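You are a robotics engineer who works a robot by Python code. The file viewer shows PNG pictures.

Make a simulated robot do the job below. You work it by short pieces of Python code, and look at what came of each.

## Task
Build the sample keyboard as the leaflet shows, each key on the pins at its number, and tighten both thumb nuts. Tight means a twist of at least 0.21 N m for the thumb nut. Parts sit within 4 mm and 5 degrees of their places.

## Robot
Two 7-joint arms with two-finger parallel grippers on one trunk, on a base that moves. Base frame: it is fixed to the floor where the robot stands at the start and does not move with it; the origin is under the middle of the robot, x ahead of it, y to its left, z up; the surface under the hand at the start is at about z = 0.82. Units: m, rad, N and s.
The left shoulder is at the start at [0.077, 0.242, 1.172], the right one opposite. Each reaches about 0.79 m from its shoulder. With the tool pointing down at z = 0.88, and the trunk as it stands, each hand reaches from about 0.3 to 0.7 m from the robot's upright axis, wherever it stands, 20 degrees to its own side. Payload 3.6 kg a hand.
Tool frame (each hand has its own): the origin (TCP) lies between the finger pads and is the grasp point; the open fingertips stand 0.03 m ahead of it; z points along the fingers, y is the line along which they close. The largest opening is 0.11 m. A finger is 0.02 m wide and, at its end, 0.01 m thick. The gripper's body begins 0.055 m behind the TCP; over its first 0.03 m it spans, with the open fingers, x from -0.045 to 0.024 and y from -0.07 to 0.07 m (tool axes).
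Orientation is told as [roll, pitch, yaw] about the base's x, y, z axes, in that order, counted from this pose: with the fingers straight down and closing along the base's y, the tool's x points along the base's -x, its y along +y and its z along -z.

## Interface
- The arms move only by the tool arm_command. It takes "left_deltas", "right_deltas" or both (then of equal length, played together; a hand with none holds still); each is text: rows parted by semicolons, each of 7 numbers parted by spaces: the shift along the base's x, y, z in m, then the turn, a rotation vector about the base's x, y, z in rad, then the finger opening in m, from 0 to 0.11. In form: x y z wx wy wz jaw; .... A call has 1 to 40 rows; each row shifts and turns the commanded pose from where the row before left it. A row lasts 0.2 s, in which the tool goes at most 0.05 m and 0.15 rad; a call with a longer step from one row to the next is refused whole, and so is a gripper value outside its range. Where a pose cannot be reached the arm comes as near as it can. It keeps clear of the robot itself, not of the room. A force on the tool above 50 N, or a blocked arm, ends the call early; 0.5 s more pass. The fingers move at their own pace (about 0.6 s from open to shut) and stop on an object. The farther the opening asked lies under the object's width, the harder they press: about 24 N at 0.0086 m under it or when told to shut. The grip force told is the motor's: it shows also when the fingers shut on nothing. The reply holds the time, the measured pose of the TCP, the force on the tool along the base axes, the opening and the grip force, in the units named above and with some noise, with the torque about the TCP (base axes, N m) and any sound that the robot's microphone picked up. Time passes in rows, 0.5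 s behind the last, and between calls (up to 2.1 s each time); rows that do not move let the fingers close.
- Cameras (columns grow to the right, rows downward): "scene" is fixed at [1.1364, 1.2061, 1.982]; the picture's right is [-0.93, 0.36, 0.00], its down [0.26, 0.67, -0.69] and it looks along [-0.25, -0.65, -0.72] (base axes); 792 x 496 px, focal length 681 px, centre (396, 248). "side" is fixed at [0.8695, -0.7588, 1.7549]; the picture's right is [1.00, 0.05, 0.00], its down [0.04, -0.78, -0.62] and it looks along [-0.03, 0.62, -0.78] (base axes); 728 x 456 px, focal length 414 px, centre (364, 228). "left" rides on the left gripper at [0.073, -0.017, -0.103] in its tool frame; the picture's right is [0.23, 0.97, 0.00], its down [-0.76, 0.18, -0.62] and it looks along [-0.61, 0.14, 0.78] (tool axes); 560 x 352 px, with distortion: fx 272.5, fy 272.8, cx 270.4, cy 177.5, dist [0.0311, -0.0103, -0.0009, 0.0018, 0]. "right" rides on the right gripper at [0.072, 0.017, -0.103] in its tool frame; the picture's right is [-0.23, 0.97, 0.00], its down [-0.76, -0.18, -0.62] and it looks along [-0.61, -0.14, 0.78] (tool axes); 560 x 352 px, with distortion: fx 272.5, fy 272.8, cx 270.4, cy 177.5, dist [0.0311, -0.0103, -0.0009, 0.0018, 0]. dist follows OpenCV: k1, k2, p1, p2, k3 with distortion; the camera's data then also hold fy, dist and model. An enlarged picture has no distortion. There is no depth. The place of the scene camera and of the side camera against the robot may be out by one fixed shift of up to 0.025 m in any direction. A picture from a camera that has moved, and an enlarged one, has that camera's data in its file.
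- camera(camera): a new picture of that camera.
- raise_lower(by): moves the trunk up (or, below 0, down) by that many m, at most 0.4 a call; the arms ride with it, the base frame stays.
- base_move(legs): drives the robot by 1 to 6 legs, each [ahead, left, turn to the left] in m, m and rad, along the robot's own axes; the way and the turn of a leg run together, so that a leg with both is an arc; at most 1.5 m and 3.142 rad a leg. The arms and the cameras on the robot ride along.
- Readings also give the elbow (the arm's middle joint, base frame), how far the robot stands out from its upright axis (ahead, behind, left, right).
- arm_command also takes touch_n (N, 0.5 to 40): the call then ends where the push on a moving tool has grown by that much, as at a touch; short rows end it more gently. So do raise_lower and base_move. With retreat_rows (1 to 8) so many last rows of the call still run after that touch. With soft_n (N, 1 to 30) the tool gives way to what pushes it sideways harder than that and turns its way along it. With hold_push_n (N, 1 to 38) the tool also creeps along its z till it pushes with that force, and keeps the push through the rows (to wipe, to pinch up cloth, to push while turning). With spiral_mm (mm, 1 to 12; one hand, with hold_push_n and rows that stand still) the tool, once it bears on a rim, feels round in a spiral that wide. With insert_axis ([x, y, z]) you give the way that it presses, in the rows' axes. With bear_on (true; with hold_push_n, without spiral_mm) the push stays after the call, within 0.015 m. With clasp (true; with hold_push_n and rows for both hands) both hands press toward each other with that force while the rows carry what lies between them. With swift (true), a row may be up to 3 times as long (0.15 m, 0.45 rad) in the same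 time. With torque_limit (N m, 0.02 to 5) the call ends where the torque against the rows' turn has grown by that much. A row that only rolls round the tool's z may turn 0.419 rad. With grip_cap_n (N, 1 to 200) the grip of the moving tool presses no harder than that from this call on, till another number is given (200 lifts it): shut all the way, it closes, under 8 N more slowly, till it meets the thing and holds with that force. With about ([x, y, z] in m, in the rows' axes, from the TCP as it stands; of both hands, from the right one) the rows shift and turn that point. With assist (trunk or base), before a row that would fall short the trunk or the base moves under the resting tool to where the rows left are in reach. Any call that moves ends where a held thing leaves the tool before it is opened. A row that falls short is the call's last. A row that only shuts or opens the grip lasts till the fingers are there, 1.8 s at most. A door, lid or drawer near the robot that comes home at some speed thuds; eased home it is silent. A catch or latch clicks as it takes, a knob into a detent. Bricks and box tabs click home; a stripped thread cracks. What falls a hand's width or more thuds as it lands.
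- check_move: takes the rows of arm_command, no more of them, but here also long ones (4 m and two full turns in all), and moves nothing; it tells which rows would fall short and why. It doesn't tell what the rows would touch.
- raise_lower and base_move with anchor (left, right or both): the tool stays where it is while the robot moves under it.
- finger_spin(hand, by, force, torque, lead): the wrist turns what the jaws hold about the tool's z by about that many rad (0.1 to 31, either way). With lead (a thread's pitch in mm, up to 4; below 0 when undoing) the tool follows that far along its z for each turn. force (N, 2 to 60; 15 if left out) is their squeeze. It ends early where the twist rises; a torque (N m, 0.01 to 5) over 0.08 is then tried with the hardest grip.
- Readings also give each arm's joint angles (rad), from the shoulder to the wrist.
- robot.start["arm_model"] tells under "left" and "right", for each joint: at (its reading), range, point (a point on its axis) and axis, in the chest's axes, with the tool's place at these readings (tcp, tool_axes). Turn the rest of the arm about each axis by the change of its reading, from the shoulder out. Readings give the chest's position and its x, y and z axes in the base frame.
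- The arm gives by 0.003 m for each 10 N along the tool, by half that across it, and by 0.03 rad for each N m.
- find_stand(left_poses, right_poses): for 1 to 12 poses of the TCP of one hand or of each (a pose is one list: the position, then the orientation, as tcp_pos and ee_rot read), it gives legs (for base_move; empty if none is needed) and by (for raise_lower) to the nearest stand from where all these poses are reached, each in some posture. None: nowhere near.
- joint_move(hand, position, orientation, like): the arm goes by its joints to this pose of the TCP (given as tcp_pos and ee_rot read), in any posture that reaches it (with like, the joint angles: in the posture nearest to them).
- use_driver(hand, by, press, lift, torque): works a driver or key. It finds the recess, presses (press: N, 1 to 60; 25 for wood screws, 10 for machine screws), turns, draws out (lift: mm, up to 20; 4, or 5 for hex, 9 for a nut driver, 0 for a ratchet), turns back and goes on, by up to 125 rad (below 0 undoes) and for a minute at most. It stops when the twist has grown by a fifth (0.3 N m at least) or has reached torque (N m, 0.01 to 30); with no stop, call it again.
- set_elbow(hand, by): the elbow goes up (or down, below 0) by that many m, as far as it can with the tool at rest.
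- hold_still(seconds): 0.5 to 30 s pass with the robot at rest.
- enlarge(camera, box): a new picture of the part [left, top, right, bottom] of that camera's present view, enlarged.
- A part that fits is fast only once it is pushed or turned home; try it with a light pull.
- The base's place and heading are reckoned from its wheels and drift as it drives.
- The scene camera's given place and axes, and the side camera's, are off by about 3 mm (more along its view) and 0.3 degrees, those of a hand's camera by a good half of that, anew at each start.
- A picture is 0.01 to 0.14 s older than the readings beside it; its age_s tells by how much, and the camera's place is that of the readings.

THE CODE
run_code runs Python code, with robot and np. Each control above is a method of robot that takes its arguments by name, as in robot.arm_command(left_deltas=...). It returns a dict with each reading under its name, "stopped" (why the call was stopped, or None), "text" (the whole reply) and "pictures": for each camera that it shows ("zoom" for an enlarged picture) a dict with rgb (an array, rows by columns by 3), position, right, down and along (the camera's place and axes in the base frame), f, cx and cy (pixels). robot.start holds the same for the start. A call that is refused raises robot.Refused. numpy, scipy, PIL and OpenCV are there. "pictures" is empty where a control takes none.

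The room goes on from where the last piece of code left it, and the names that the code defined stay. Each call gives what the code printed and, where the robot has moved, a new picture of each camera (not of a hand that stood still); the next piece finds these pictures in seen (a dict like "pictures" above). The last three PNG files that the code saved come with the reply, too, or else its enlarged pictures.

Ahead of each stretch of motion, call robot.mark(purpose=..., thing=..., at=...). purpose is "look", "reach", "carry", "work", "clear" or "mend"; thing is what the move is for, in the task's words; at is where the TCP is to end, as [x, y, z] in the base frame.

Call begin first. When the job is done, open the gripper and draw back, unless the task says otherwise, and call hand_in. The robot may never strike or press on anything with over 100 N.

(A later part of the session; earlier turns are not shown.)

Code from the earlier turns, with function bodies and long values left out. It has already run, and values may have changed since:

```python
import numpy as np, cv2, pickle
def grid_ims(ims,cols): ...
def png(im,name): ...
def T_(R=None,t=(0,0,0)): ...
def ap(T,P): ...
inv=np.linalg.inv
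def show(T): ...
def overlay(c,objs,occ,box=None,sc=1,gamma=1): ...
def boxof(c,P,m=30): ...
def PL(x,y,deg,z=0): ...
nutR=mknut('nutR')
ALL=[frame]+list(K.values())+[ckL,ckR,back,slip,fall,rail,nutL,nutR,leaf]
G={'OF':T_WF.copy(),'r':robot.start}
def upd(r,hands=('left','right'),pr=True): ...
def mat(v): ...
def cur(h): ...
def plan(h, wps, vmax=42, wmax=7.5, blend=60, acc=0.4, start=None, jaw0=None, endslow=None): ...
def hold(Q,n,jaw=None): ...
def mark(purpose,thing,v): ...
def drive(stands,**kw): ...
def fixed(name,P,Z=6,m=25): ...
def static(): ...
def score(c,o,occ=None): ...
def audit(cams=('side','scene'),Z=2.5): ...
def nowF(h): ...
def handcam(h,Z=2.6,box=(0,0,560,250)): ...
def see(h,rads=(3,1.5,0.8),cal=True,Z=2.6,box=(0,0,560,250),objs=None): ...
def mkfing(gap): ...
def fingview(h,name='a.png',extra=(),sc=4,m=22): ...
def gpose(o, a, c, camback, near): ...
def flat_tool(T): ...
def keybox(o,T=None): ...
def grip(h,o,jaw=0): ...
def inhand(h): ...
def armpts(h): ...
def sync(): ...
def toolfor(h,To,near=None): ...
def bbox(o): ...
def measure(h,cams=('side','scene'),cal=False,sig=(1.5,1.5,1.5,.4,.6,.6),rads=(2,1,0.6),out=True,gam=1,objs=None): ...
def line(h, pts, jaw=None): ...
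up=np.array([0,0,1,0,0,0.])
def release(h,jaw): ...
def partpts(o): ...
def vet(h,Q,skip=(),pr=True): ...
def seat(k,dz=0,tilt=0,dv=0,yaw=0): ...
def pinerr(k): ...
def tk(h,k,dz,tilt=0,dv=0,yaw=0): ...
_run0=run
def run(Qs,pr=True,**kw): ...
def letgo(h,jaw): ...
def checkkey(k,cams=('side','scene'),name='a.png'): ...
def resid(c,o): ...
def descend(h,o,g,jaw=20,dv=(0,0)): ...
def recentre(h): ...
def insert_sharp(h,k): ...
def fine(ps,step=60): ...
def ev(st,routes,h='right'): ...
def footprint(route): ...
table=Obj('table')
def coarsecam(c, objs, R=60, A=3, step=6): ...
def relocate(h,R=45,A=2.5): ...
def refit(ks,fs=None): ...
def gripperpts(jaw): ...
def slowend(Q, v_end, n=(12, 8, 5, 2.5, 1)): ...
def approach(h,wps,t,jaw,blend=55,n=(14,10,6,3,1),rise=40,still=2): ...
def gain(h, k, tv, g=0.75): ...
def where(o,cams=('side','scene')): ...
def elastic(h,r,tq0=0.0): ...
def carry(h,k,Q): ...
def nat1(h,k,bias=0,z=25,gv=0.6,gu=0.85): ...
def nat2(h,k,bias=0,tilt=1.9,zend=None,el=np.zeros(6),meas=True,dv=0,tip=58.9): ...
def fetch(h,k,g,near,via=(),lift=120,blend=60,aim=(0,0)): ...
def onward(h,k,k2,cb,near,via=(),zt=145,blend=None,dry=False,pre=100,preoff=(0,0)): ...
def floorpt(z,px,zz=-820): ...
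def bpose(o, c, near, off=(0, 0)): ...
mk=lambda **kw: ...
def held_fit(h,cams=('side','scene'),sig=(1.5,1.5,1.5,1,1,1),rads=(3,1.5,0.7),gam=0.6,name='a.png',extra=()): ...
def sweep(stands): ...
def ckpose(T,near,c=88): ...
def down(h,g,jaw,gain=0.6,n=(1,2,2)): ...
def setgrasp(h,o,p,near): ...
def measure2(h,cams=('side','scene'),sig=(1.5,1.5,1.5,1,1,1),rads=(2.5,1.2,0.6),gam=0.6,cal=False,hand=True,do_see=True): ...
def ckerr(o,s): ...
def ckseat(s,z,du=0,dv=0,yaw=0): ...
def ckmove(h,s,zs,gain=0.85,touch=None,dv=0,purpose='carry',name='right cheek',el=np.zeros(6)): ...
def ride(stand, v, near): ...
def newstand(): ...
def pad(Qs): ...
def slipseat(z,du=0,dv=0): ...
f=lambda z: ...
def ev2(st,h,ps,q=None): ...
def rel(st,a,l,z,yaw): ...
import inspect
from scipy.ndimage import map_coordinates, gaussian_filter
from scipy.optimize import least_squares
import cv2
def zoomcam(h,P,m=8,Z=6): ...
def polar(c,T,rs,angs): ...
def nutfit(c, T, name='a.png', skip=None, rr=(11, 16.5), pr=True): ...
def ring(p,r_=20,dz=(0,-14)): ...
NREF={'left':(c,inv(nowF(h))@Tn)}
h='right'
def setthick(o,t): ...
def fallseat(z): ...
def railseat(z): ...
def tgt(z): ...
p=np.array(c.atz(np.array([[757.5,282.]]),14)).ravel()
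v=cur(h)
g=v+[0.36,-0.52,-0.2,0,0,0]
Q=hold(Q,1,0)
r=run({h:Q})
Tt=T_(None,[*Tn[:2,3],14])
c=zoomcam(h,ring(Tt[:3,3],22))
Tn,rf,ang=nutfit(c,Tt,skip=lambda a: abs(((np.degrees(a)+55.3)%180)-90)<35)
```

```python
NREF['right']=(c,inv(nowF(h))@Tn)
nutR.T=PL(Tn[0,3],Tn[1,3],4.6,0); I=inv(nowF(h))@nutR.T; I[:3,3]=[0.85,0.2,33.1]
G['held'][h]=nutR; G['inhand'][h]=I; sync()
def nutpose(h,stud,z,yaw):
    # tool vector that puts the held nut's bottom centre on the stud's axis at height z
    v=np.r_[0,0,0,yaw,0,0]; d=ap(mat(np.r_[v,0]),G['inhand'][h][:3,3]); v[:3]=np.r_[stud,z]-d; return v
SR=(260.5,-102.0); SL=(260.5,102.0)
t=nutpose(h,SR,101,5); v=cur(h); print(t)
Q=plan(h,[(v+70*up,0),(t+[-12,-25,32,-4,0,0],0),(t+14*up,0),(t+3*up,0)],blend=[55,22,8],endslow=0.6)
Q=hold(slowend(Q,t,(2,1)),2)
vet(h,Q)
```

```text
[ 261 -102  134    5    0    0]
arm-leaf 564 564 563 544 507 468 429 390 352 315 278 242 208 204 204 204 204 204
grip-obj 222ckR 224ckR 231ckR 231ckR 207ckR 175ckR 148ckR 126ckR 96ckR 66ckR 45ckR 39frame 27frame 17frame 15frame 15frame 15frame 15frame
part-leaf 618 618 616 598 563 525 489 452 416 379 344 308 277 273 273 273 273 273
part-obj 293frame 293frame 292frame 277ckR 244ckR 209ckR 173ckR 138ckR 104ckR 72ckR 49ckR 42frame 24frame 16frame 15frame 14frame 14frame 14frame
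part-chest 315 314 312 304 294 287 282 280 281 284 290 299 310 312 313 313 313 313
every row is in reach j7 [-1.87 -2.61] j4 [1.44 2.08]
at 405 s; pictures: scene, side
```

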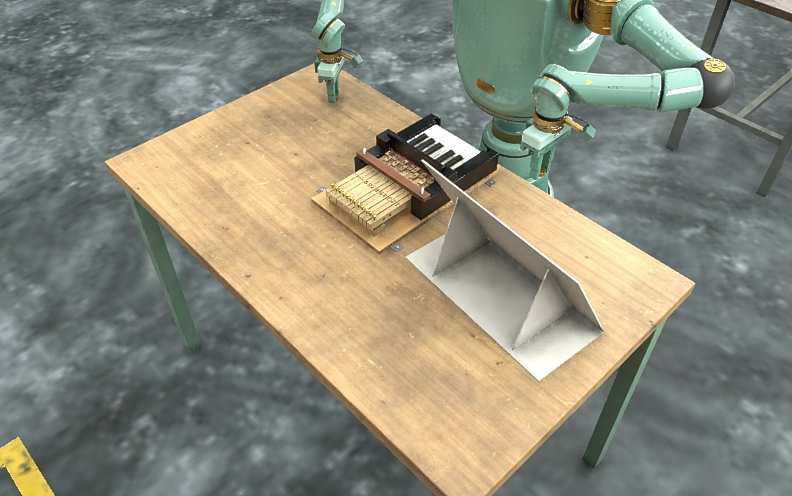

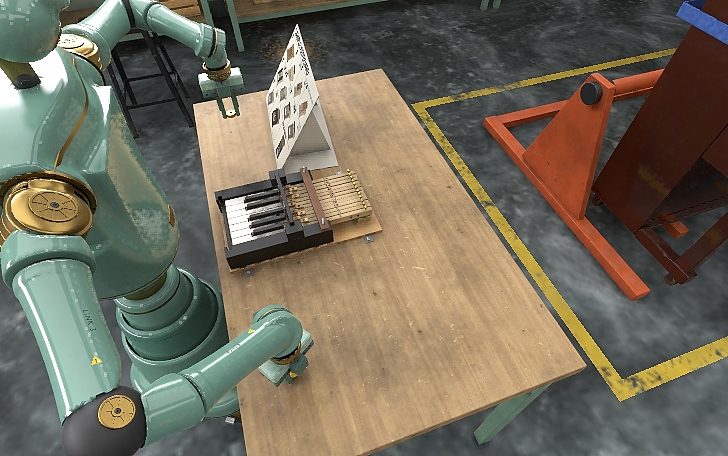

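```python
def nutpose(h,stud,z,yaw):
    v=np.r_[0.,0,0,yaw,0,0]; d=ap(mat(np.r_[v,0]),G['inhand'][h][:3,3]); v[:3]=np.r_[stud,z]-d; return v
t=nutpose(h,SR,103,5); v=cur(h); print(t)
Q=plan(h,[(v+70*up,0),(t+[-12,-25,30,-4,0,0],0),(t+14*up,0),(t+3*up,0)],blend=[55,22,8],endslow=0.6)
Q=hold(slowend(Q,t,(2,1)),2)
mark('carry','thumb nut',nutpose(h,SR,92,5))
r=run({h:Q})
c=handcam(h)
png(overlay(c,[table,nutR]+static(),ALL,gamma=0.7),'b.png')
```

```text
[ 261.3642 -102.1252  136.1       5.        0.        0.    ]
TEXT: ["right joints allow a turn about the tool's z of: [5.934, -0.349]"]
right rows 17 read-cmd [-0.77 -0.61 -1.24 -0.45 -0.01  0.17] F [-0.16, 0.12, -0.37] tq [-0.02, 0.02, -0.02] gap 0.0257 q [1.447, 0.353, -1.59, 1.445, -2.304, 1.751, -2.66] elbow [ 108. -344.  366.]
at 408 s; pictures: scene, right, side, b.png
```

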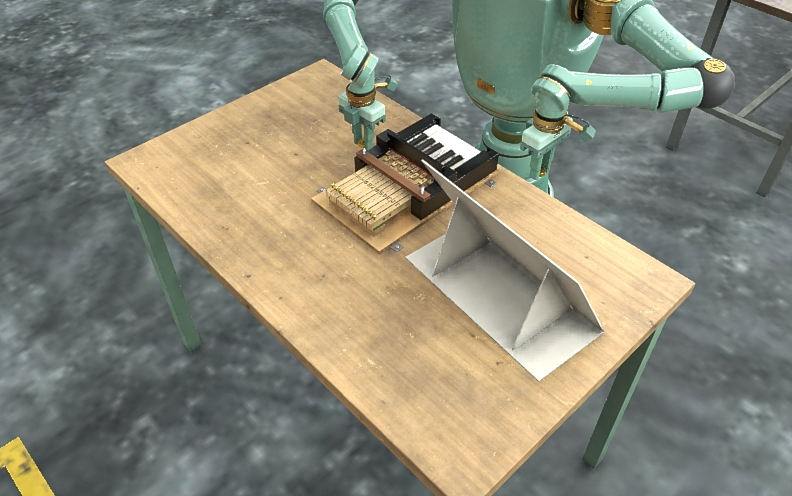

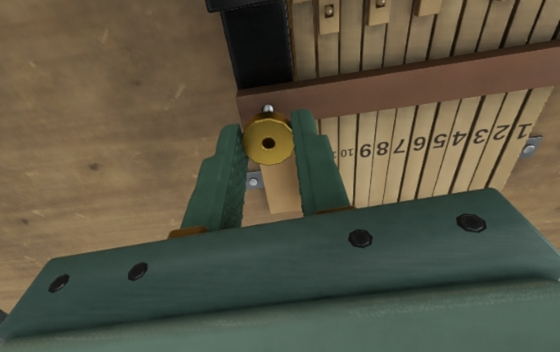

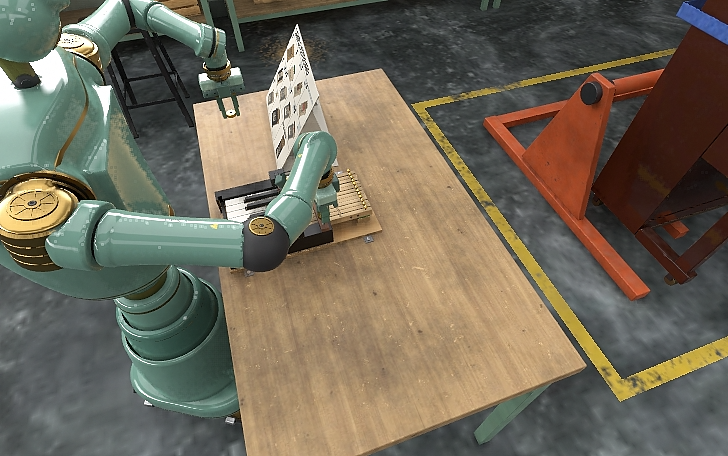

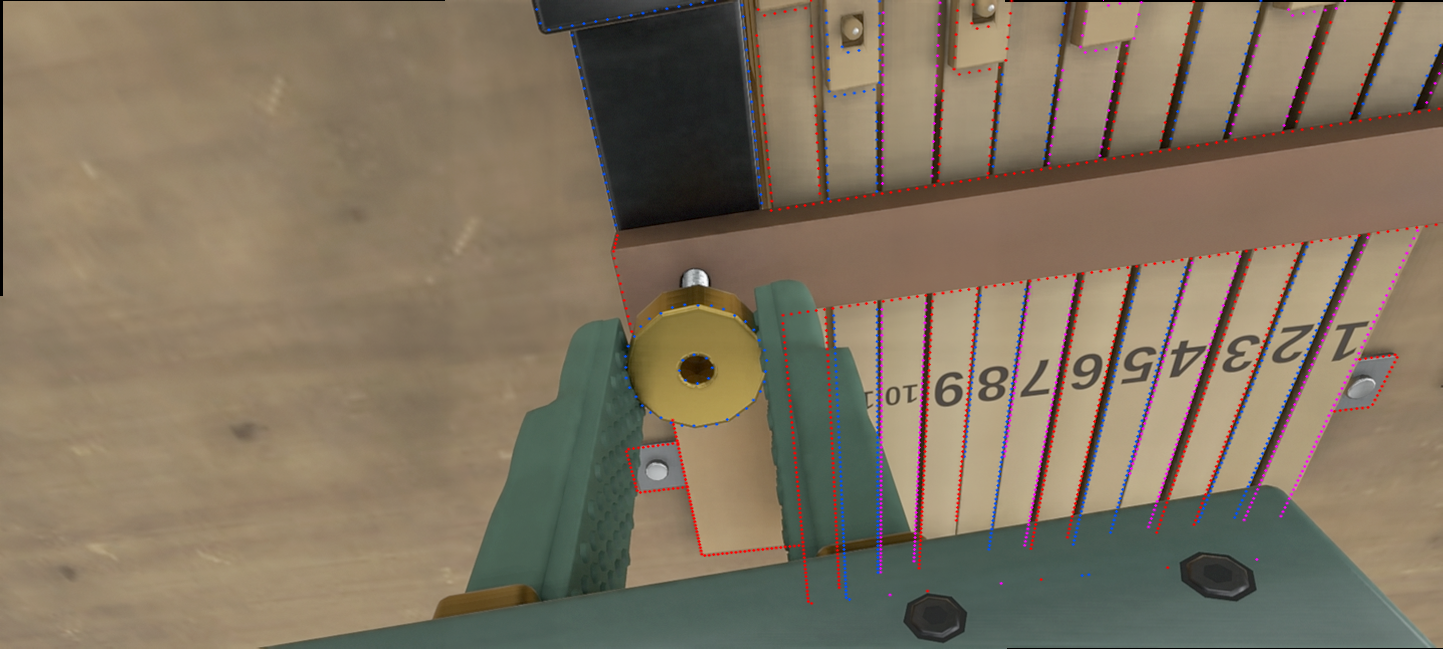

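```python
c=see(h,cal=False); sync(); print(show(nutR.T))
def nutview(o,stud,name='a.png',sc=3.5):
    P=ring([*stud,o.T[2,3]],24,(30,-28)); ims=[]; qs=[]
    a=np.radians(np.arange(0,360,15)); circ=np.c_[np.cos(a),np.sin(a),0*a]
    for n in ('side','scene'):
        q=fixed(n,P); qs.append(q); b=boxof(q,P,4); x0,y0,x1,y1=[int(k_) for k_ in b]; x0=max(x0,0); y0=max(y0,0)
        im=cv2.resize((255*(q.img[y0:y1,x0:x1]/255.)**0.75).astype(np.uint8),None,fx=sc,fy=sc,interpolation=cv2.INTER_CUBIC)
        for W,col in ((ap(o.T,circ*13.7),(255,0,255)),(ap(o.T,circ*13.7+[0,0,14]),(255,0,0)),(ap(o.T,circ[::2]*3.2+[0,0,14]),(255,0,0)),(circ[::2]*3+[*stud,77.8],(0,80,255)),(circ[::2]*2.3+[*stud,95.7],(0,80,255))):
            for p in q.proj(W): cv2.circle(im,tuple(int(round(k_)) for k_ in (p-[x0,y0]+0.5)*sc-0.5),1,col,-1)
        ims.append(im)
    png(grid_ims(ims,2),name); return qs
qs=nutview(nutR,SR)
```

```text
right shift [ 0.69  0.08 -0.22 -0.15 -0.06 -0.  ] sd [0.09 0.05 0.15 0.08 0.08 0.05] [('frame', '87/99', 0.33), ('k1', '91/91', 0.19), ('k2', '101/101', 0.12), ('k3', '107/107', 0.03), ('k4', '107/107', 0.09), ('k5', '115/115', 0.02), ('k6', '114/114', 0.03), ('k7', '109/109', 0.09), ('k8', '101/101', 0.05), ('k9', '130/130', 0.03), ('k10', '104/106', 0.02), ('k11', '70/73', 0.07), ('k12', '47/48', 0.25), ('ckR', '46/53', 0.19), ('rail', '152/156', 0.09)]
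right seen at [ 261.99 -101.89  135.86    4.55   -0.1     0.13] reported [ 259.91 -101.87  136.42    4.55   -0.01    0.17]
xyz [ 261.05 -101.82  102.76] rpy [ 0.14  0.26 64.31]
at 408 s; pictures: a.png
```

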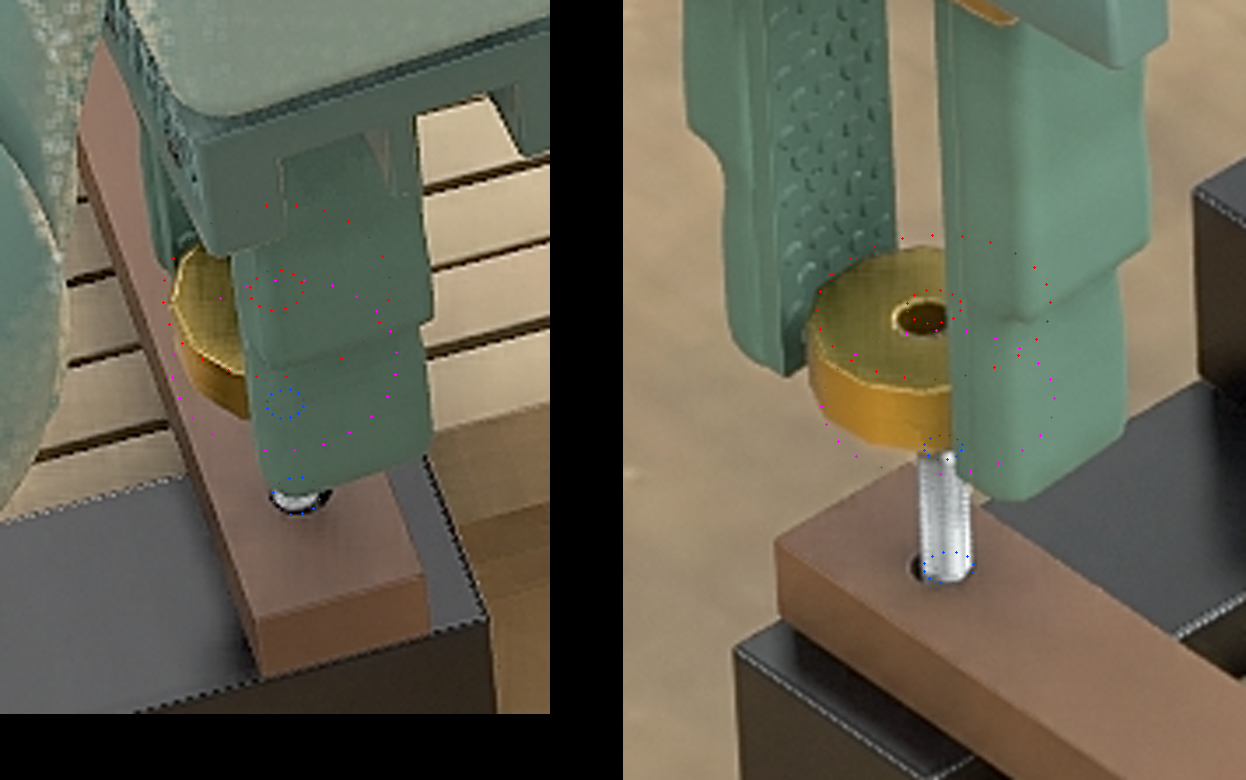

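```python
def holefit(c,T,r0=(2.3,4.6),skip=None):
    T=T.copy()
    for it in range(4):
        angs=np.radians(np.arange(0,360,5.0)); rs=np.arange(r0[0],r0[1],0.03); I=polar(c,T,rs,angs)
        Y=I[...,0]+I[...,1]; g_=gaussian_filter(Y,(0.5,3),order=(0,1),mode='nearest'); j=g_.argmax(1); ok=(j>2)&(j<len(rs)-3)&(g_.max(1)>0.3*np.median(g_.max(1)))
        if skip is not None: ok&=~skip(angs)
        X=np.c_[rs[j]*np.cos(angs),rs[j]*np.sin(angs)][ok]
        o=least_squares(lambda x: np.r_[np.hypot(*(X-x[:2]).T)-x[2],0.5*(x[2]-3.4)],[0,0,3.4],loss='cauchy',f_scale=0.1)
        T=T@T_(None,[o.x[0],o.x[1],0])
    return T[:3,3],o.x[2],np.median(abs(o.fun)),ok.sum()
def tri(rays):
    A=np.zeros((3,3)); b=np.zeros(3)
    for o,p in rays:
        d=(p-o)/np.linalg.norm(p-o); M=np.eye(3)-np.outer(d,d); A+=M; b+=M@o
    x=np.linalg.solve(A,b); return x,[np.round(np.linalg.norm(np.cross(x-o,(p-o)/np.linalg.norm(p-o))),2) for o,p in rays]
top=ap(nutR.T,[0,0,14])
ch=zoomcam(h,ring(top,22))
p1=holefit(ch,T_(None,top)); print(p1)
dirs=lambda a,d0,w: abs((np.degrees(a)-d0+180)%360-180)<w
p2=holefit(qs[1],T_(None,top+[1,0,-1.6]),skip=lambda a: dirs(a,150,60)); print(p2)
X,e=tri([(ch.pos,p1[0]),(qs[1].pos,p2[0])]); print(X,e,'in tool',ap(inv(nowF(h)),X))
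Tn,rf,ang=nutfit(ch,T_(None,X),name='b.png',skip=lambda a: abs(((np.degrees(a)-4.5)%180)-90)<35)
nutR.T=PL(X[0],X[1],4.5,X[2]-14)
qs=nutview(nutR,SR,sc=4)
```

```text
(array([ 261.006 , -101.6162,  116.7622]), np.float64(3.4839809029259063), np.float64(0.04514030145341463), np.int64(72))
(array([ 262.2329, -102.4189,  115.1622]), np.float64(3.08945690801621), np.float64(0.06409024220520965), np.int64(49))
[ 262.1839 -102.0369  115.1729] [np.float64(0.32), np.float64(0.32)] in tool [-0.2287 -0.1284 20.6873]
nut top [ 261.96 -101.83  115.17] flat r 13.34 flat normal 4.4 n 108 mad 0.026
at 408 s; pictures: b.png, a.png
```

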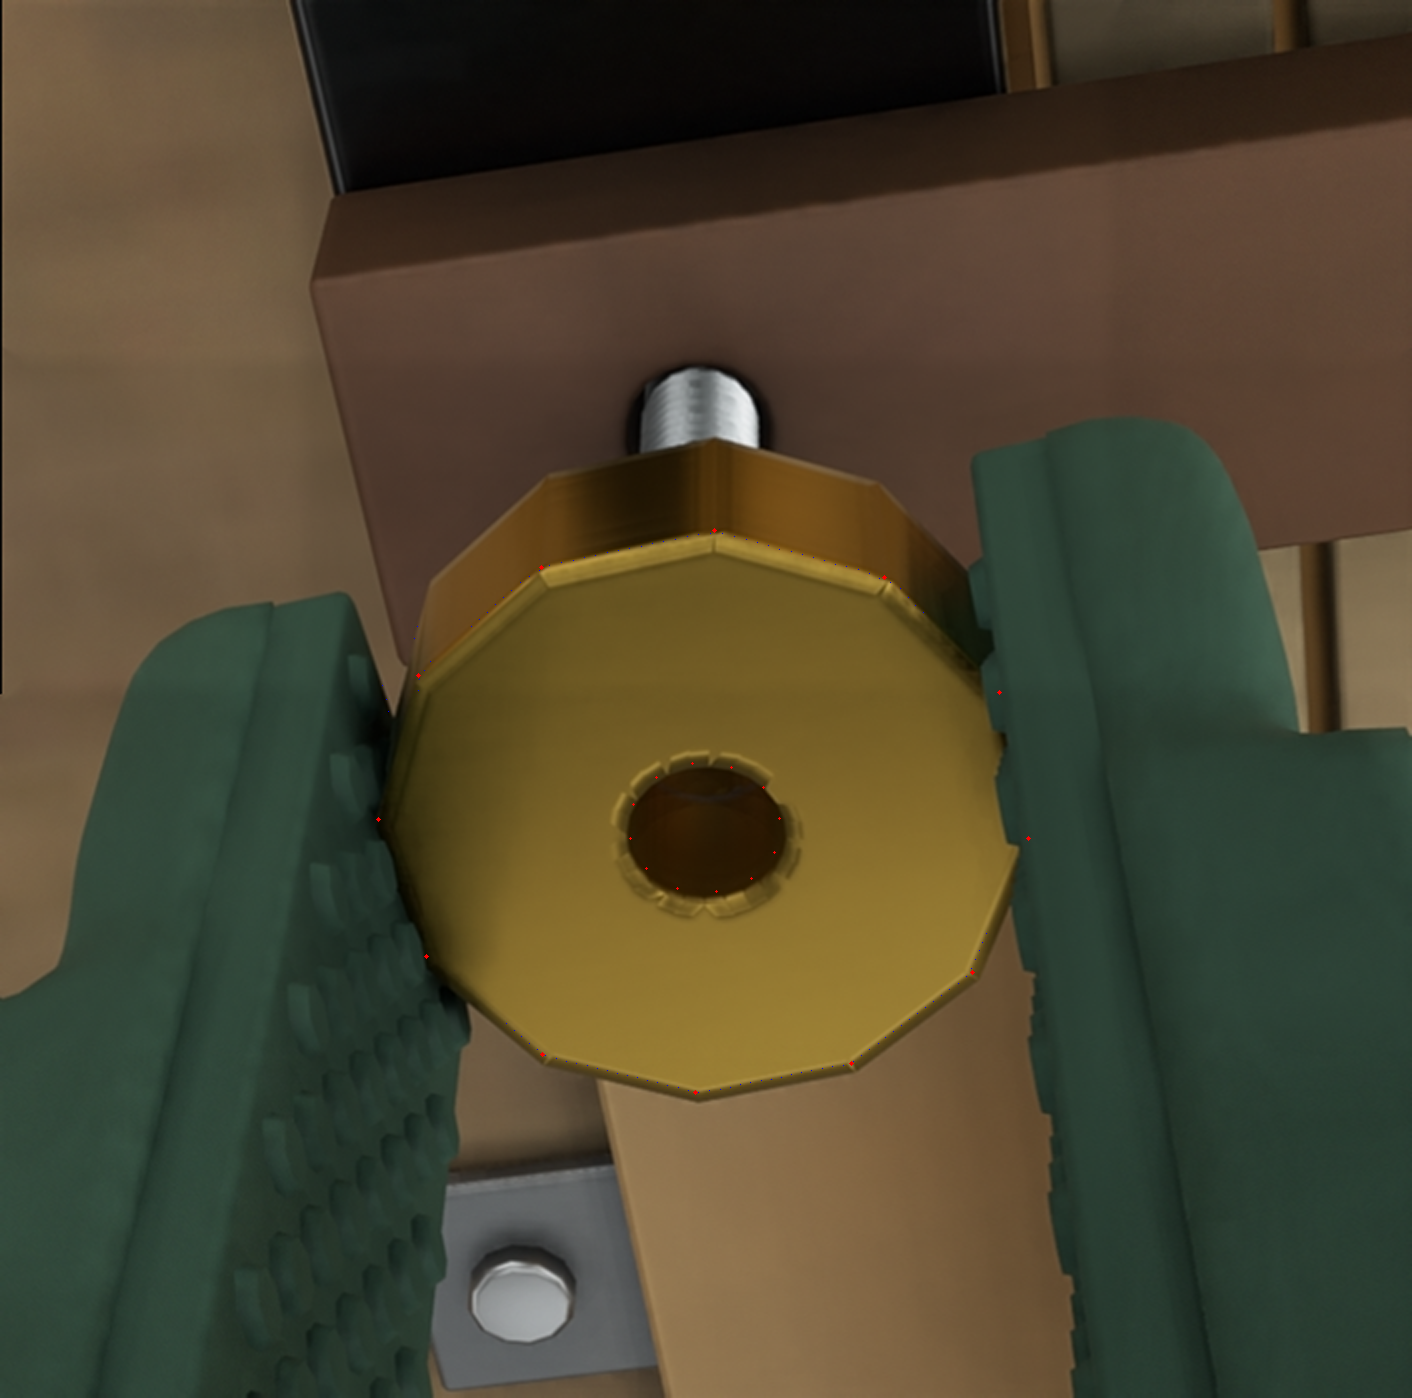

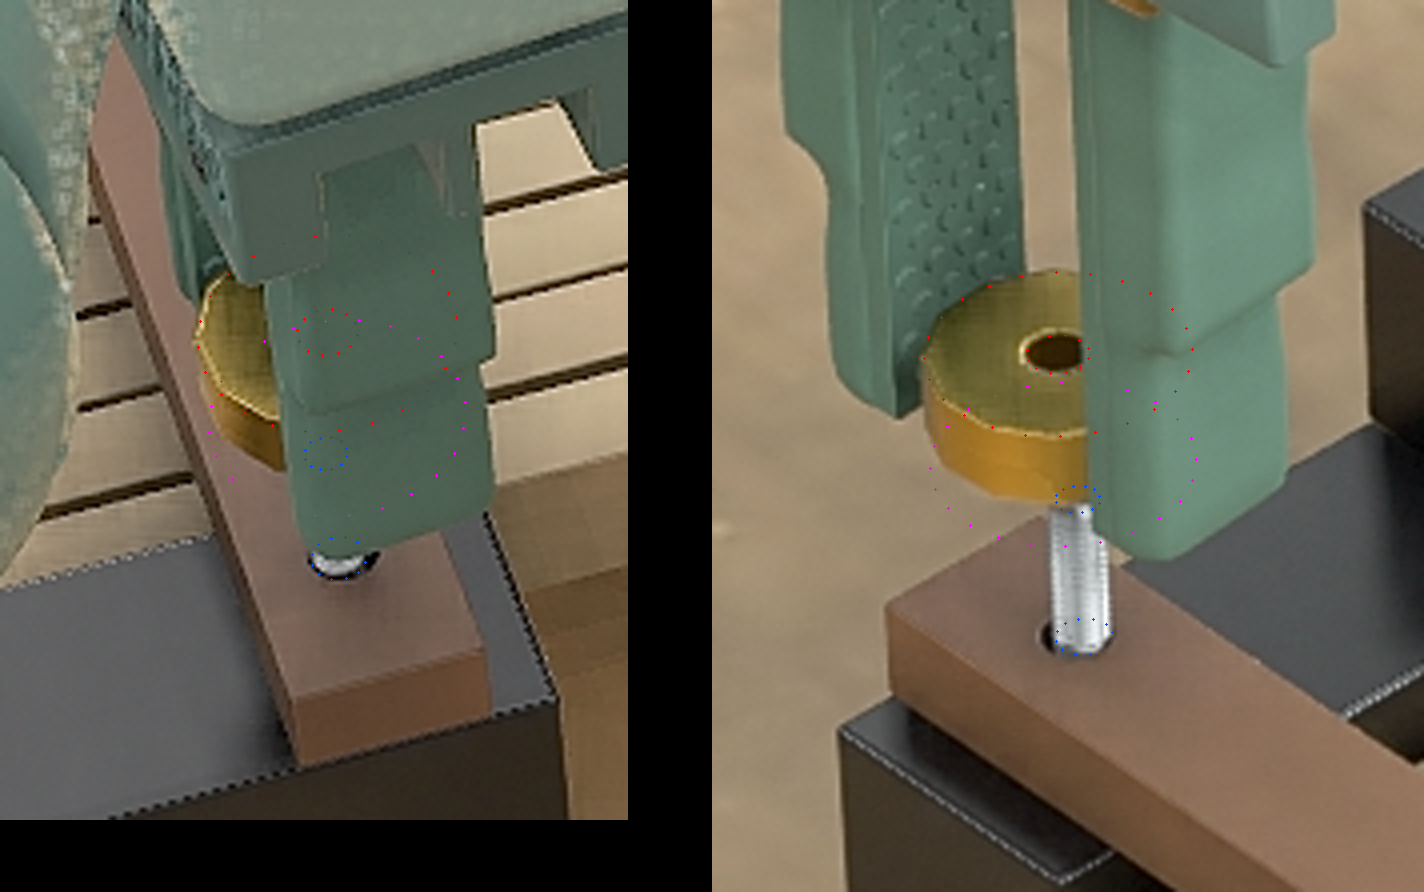

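```python
I=inv(nowF(h))@nutR.T; I[:3,3]=[-0.1,0.05,34.7]; G['inhand'][h]=I; sync()
v=cur(h); g=nutpose(h,SR,97.3,v[3]); g[:2]=v[:2]+0.55*(g-v)[:2]; g[4:]=v[4:]*0.3
r=run({h:hold(line(h,[(g,2)],0),2)})
c=see(h,cal=False); sync(); print(show(nutR.T))
```

```text
TEXT: ["right joints allow a turn about the tool's z of: [5.934, -0.349]"]
right rows 4 read-cmd [ 1.04  0.75 -0.29  0.04 -0.15  0.15] F [0.23, -0.28, -0.53] tq [-0.01, -0.02, 0.02] gap 0.0257 q [1.44, 0.353, -1.592, 1.443, -2.306, 1.745, -2.656] elbow [ 106. -344.  364.]
right shift [ 0.33  0.31  1.17 -0.01 -0.06 -0.09] sd [0.09 0.05 0.15 0.07 0.08 0.05] [('frame', '85/96', 0.22), ('k1', '84/84', 0.04), ('k2', '96/96', 0.12), ('k3', '104/104', 0.03), ('k4', '107/107', 0.08), ('k5', '111/111', 0.03), ('k6', '110/110', 0.02), ('k7', '108/108', 0.08), ('k8', '100/100', 0.04), ('k9', '129/129', 0.04), ('k10', '101/104', 0.03), ('k11', '68/71', 0.11), ('k12', '48/49', 0.26), ('ckR', '49/57', 0.31), ('rail', '145/148', 0.1)]
right seen at [ 261.39 -101.65  133.16    4.53   -0.18    0.15] reported [ 260.07 -101.2   132.27    4.59   -0.1     0.22]
xyz [ 261.39 -101.7    98.46] rpy [-0.08  0.03  4.49]
at 409 s; pictures: scene, right, side, 2227_zoom.png, 2228_zoom.png, 2229_zoom.png
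```

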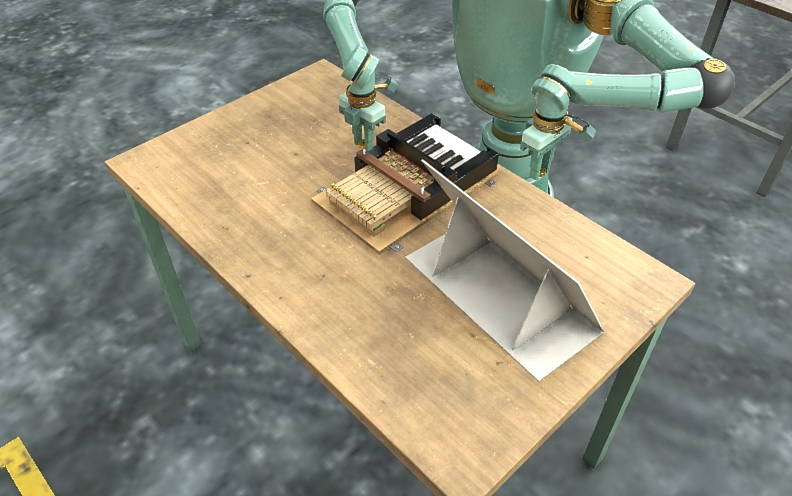

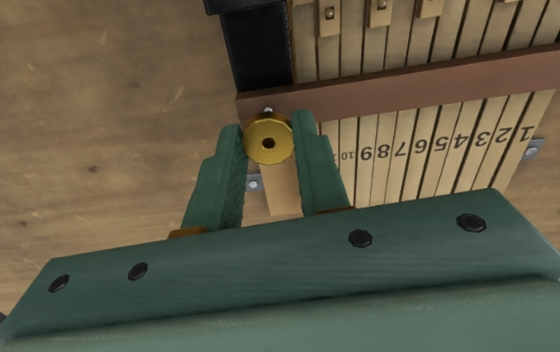

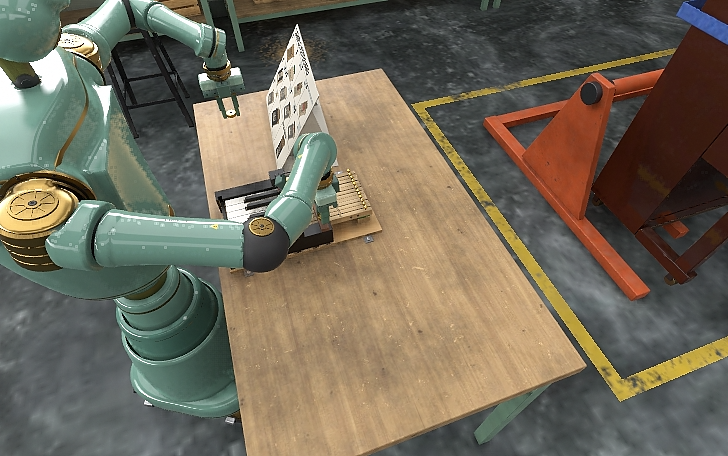

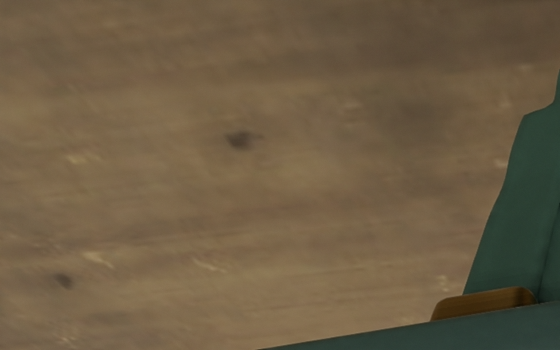

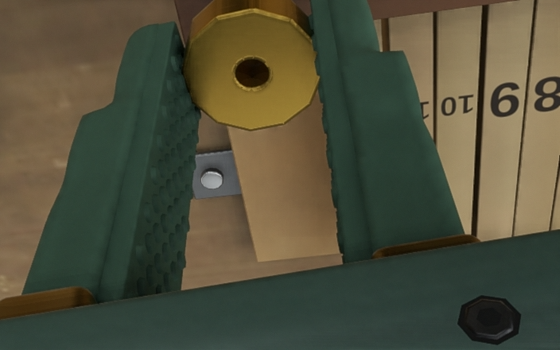

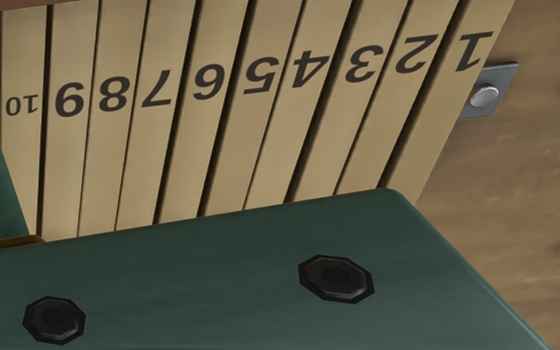

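```python
v=cur(h); g=nutpose(h,SR,96.6,v[3]); g[:2]=v[:2]+0.85*(g-v)[:2]; g[4:]=v[4:]
Q=line(h,[(g,1),(g-0.6*up,1),(g-10*up,10)],0)
r=run({h:Q},touch_n=2.5); print(r['stopped'])
c=see(h,cal=False); sync(); print(show(nutR.T))
qs=nutview(nutR,SR,sc=4)
```

```text
STOPPED: stopped in row 9 (right hand): the force on the tool changed by as much as was asked; the commanded pose now lies on the row's line, as far along as the tool got
TEXT: ["right joints allow a turn about the tool's z of: [5.934, -0.524]", "stopped in row 9 (right hand): the force on the tool changed by as much as was asked; the commanded pose now lies on the row's line, as far along as the tool got"]
right rows 12 read-cmd [-0.32  1.12  4.59  0.07 -0.08 -0.02] F [0.3, -0.9, -0.3] tq [0.02, -0.02, 0.01] gap 0.0257 q [1.428, 0.349, -1.599, 1.438, -2.311, 1.73, -2.649] elbow [ 105. -343.  357.]
stopped in row 9 (right hand): the force on the tool changed by as much as was asked; the commanded pose now lies on the row's line, as far along as the tool got
right shift [ 0.06 -0.53 -0.28  0.08 -0.03 -0.11] sd [0.09 0.05 0.14 0.08 0.09 0.05] [('frame', '66/78', 0.14), ('k1', '77/78', 0.13), ('k2', '81/81', 0.1), ('k3', '95/95', 0.03), ('k4', '101/101', 0.09), ('k5', '106/106', 0.02), ('k6', '104/104', 0.02), ('k7', '105/105', 0.08), ('k8', '97/97', 0.02), ('k9', '126/127', 0.05), ('k10', '98/99', 0.03), ('k11', '66/69', 0.13), ('k12', '47/48', 0.27), ('ckR', '48/62', 0.29), ('rail', '138/145', 0.13)]
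right seen at [ 260.28 -101.47  125.61    4.54   -0.21    0.12] reported [ 258.91 -100.43  125.      4.65   -0.17    0.21]
xyz [ 260.3  -101.54   90.91] rpy [-0.12 -0.    4.49]
at 412 s; pictures: scene, right, side, a.png
```

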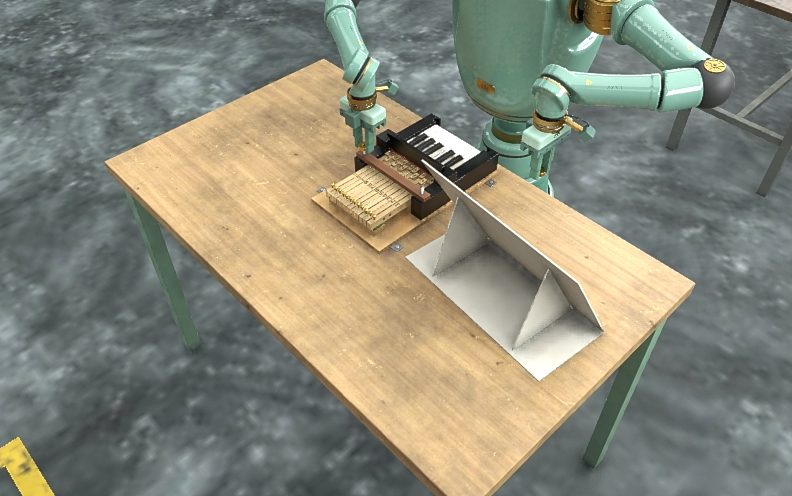

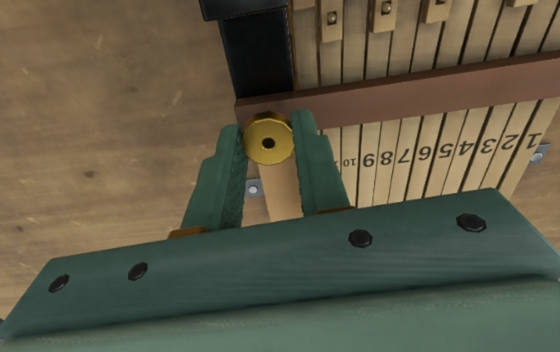

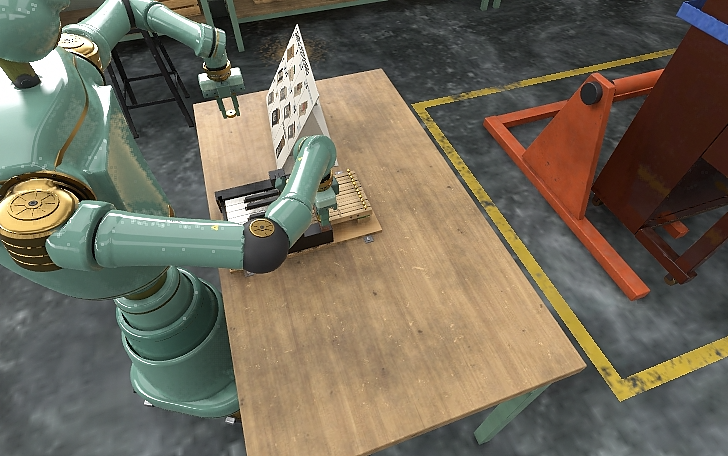

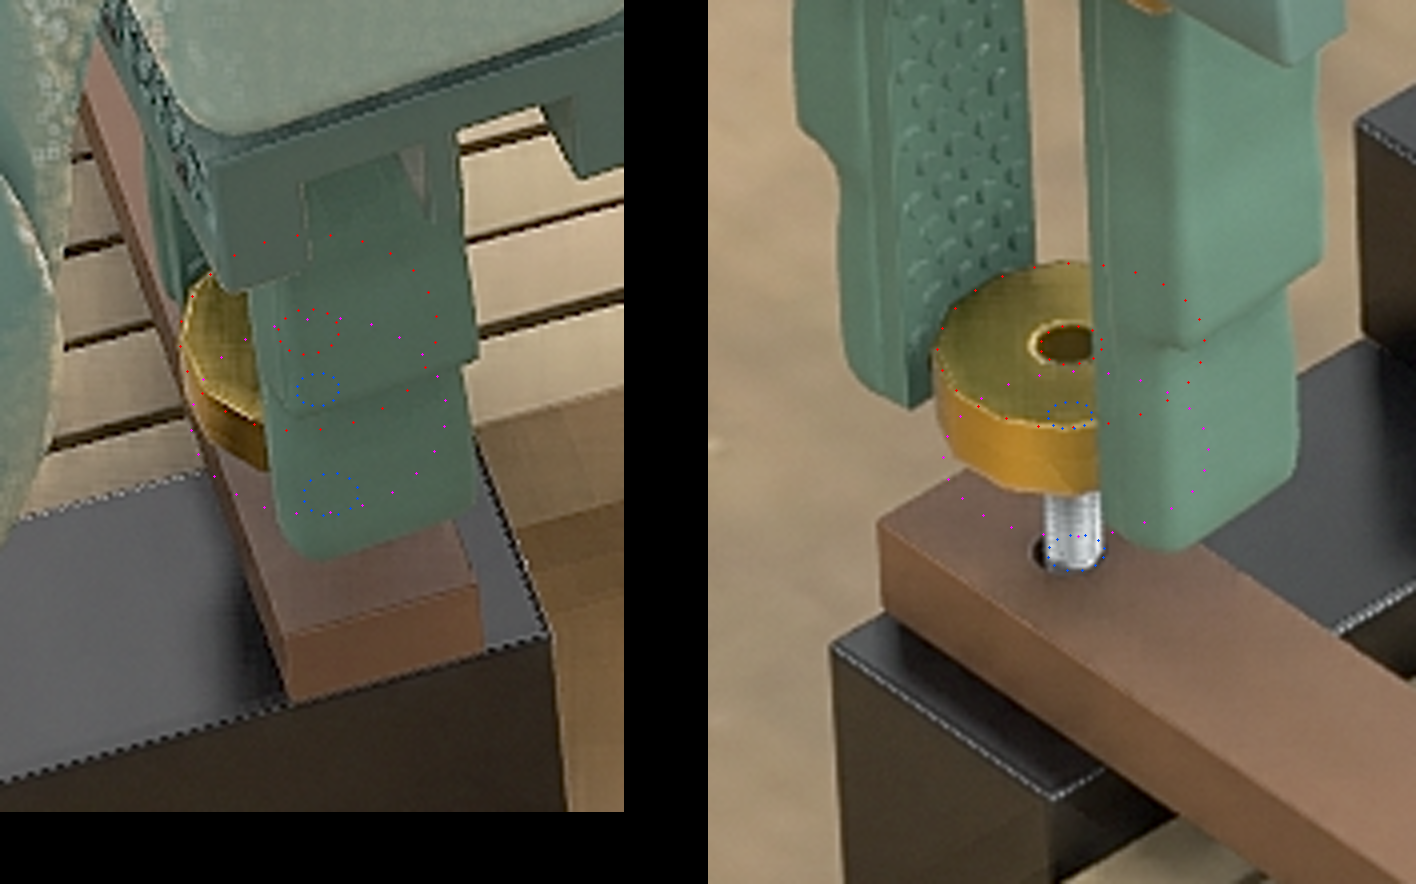

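```python
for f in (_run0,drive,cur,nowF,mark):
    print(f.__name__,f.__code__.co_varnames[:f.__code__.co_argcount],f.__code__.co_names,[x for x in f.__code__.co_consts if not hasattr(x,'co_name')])
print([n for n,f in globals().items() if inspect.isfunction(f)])
print(G['cmd'][h] if isinstance(G['cmd'],dict) else G['cmd']); print(G['tool'][h]); print(G['yaw'],G['jaw'])
import dis; dis.dis(_run0)
```

```text
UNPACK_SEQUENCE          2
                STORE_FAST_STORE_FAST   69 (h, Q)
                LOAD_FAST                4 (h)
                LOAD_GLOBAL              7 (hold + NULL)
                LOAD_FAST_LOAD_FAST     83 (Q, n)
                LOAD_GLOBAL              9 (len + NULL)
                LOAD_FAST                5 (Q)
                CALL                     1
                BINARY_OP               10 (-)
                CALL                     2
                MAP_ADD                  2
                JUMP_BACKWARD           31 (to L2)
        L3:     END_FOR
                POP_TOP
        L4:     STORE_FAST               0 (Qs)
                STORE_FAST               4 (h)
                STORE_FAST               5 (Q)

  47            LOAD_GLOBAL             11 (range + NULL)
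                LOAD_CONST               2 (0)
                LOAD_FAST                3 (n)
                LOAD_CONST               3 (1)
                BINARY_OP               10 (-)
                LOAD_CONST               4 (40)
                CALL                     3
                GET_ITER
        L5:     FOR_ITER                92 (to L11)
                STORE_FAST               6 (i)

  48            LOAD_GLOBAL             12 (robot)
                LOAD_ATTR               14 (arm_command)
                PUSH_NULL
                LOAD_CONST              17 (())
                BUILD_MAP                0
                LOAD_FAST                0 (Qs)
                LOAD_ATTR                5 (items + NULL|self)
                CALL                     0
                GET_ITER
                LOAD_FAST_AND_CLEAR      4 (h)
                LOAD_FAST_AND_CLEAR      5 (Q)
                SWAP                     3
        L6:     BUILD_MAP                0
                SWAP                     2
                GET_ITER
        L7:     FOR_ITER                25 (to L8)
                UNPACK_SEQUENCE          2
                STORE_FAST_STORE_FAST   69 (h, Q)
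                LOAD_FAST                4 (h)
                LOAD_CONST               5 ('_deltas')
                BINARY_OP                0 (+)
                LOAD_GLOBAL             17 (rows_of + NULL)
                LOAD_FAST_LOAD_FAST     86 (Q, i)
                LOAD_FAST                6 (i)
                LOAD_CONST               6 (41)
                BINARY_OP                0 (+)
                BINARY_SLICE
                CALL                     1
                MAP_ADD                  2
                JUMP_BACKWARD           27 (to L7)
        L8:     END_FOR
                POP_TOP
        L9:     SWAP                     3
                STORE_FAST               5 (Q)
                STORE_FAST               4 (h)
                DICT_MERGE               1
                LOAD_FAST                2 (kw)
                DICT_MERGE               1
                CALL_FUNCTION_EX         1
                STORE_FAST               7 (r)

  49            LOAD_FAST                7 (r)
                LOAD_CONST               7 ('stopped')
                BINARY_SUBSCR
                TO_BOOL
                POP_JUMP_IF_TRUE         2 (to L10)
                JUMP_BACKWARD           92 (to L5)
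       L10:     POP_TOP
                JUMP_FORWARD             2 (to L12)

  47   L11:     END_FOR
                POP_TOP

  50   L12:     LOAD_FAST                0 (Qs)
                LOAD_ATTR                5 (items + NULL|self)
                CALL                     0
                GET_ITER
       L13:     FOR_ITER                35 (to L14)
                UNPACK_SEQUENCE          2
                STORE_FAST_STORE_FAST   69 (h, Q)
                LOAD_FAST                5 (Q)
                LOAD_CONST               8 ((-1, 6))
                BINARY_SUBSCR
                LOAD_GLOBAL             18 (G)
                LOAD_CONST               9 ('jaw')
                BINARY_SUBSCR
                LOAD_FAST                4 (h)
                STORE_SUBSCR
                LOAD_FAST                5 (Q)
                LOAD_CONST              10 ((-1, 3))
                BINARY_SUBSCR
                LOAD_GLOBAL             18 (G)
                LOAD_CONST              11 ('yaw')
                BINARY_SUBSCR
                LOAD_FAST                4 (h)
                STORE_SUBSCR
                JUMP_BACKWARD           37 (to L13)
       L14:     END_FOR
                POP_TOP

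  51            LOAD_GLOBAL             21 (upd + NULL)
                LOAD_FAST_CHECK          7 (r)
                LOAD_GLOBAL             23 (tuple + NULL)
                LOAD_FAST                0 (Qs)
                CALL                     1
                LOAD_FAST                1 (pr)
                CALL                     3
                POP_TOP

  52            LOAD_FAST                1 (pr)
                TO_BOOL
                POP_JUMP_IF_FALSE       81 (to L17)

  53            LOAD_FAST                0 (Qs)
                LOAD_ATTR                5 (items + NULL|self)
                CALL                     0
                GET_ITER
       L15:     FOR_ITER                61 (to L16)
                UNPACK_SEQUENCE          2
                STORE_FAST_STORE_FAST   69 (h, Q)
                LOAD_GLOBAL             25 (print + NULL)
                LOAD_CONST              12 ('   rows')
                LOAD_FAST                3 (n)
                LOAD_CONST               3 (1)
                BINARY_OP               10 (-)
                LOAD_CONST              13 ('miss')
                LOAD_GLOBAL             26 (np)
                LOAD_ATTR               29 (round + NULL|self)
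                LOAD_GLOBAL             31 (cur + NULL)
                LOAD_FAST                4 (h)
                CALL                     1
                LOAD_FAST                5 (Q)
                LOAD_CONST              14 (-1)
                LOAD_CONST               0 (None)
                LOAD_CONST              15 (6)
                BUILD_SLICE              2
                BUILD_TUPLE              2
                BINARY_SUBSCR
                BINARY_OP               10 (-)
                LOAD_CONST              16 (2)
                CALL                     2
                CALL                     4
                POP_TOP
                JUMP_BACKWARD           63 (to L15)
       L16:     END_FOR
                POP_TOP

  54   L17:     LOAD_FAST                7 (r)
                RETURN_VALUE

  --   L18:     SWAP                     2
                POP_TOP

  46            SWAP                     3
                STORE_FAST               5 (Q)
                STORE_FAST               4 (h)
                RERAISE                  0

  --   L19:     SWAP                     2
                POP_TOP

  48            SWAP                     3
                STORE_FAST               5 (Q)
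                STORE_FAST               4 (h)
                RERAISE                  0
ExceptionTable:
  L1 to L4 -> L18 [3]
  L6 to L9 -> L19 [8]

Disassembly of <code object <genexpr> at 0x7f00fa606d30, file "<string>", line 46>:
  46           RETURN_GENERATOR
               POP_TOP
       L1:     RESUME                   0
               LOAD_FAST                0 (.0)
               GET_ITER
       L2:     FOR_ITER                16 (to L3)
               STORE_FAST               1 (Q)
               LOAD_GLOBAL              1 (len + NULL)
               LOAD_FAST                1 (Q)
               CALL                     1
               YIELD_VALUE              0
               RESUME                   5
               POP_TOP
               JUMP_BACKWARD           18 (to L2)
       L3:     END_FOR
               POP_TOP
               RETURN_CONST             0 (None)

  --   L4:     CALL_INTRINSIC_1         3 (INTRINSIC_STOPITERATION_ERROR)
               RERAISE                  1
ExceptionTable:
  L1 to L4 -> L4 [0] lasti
at 412 s; pictures: none, as the robot has not moved
```

```python
def toB(d): return G['OF'][:3,:3]@np.array(d,float)
def turn(h,rad,step=0.3,pre=(),post=0,jaw=0,**kw):
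    z=toB(nowF(h)[:3,2]); n=int(np.ceil(abs(rad)/step)); rows=[np.r_[toB(d)/1000,0,0,0,jaw/1000] for d in pre]
    rows+=[np.r_[0,0,0,z*rad/n,jaw/1000]]*n+[np.r_[0,0,0,0,0,0,jaw/1000]]*post
    j0=G['r'][h+'_joint angles'][6]
    r=robot.arm_command(**{h+'_deltas':'; '.join(' '.join('%.6f'%x for x in q) for q in rows)},**kw)
    G['yaw'][h]-=np.degrees(r[h+'_joint angles'][6]-j0); G['jaw'][h]=jaw; upd(r,(h,),True); sync(); print(r['stopped']); return r
mark('work','thumb nut',nutpose(h,SR,90,5))
r=turn(h,5.3,pre=[(0.1,-0.4,0),(0,0,0),(0,0,0)],post=2,hold_push_n=4,torque_limit=0.15)
print(r['text'][:900])
c=see(h,cal=False); sync(); print(show(nutR.T))
qs=nutview(nutR,SR,sc=4)
```

```text
right TCP [ 259.05 -104.49  116.93 -299.26   -0.32    0.08] F [1.2, -2.5, 5.3] tq [-0.02, 0.01, 0.03] gap 0.0254 24.3 q [1.105, 0.288, -1.136, 1.426, -2.88, 2.131, 2.314] elbow [  76. -326.  276.]
TEXT: ["right joints allow a turn about the tool's z of: [0.698, -5.76]"]
None
time_s: 416.4
left_tcp_pos: [0.4265, 0.2455, 1.0184]
left_ee_rot: [0.001, 0.006, -1.255]
left_wrist_force: [-0.1, 0.3, 0.4]
left_mean force: [-0.17, 0.14, -0.32]
left_torque: [0.01, -0.01, 0.0]
left_finger_gap: 0.0259
left_finger_force: 24.2
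left_joint angles: [1.408, 1.351, -1.449, 2.283, 2.018, -1.831, -0.061]
left_elbow: [0.1767, 0.3849, 1.2289]
right_tcp_pos: [0.7038, -0.0953, 0.9345]
right_ee_rot: [0.0, 0.003, 1.382]
right_wrist_force: [1.2, -2.5, 5.3]
right_mean force: [0.21, -2.89, 3.7]
right_torque: [-0.02, 0.01, 0.03]
right_finger_gap: 0.0254
right_finger_force: 24.3
right_joint angles: [1.105, 0.288, -1.136, 1.426, -2.88, 2.131, 2.314]
right_elbow: [0.6007, -0.3638, 1.097]
right joints allow a turn about the tool's z of: [0.698, -5.76]
trunk travel left (down, up): [-0.367, 0.396]
robot x, y, heading: [0.2033, -0.1706, 0.314]
stands out: [0.562, 0.277, 0.606, 0.38]
chest positi
right shift [ 0.95  1.69 -1.    0.07 -0.05  0.16] sd [0.05 0.06 0.1  0.08 0.07 0.05] [('frame', '164/164', 0.2), ('k1', '1/12', 0.27), ('k3', '2/6', 0.58), ('k4', '13/16', 0.25), ('k5', '92/93', 0.21), ('k6', '80/80', 0.1), ('k7', '76/79', 0.13), ('k8', '84/84', 0.15), ('k9', '129/129', 0.04), ('k10', '132/132', 0.06), ('k11', '96/101', 0.08), ('k12', '61/64', 0.07), ('ckL', '9/10', 0.4), ('ckR', '81/90', 0.09), ('back', '10/10', 0.44), ('fall', '124/133', 0.69), ('rail', '38/49', 0.09)]
right seen at [ 259.97 -102.86  115.92 -299.17   -0.29    0.05] reported [ 257.67 -103.44  116.32 -299.15   -0.28    0.16]
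xyz [ 259.95 -102.93   81.22] rpy [-0.01  0.13 60.78]
at 416 s; pictures: scene, right, side, a.png
```

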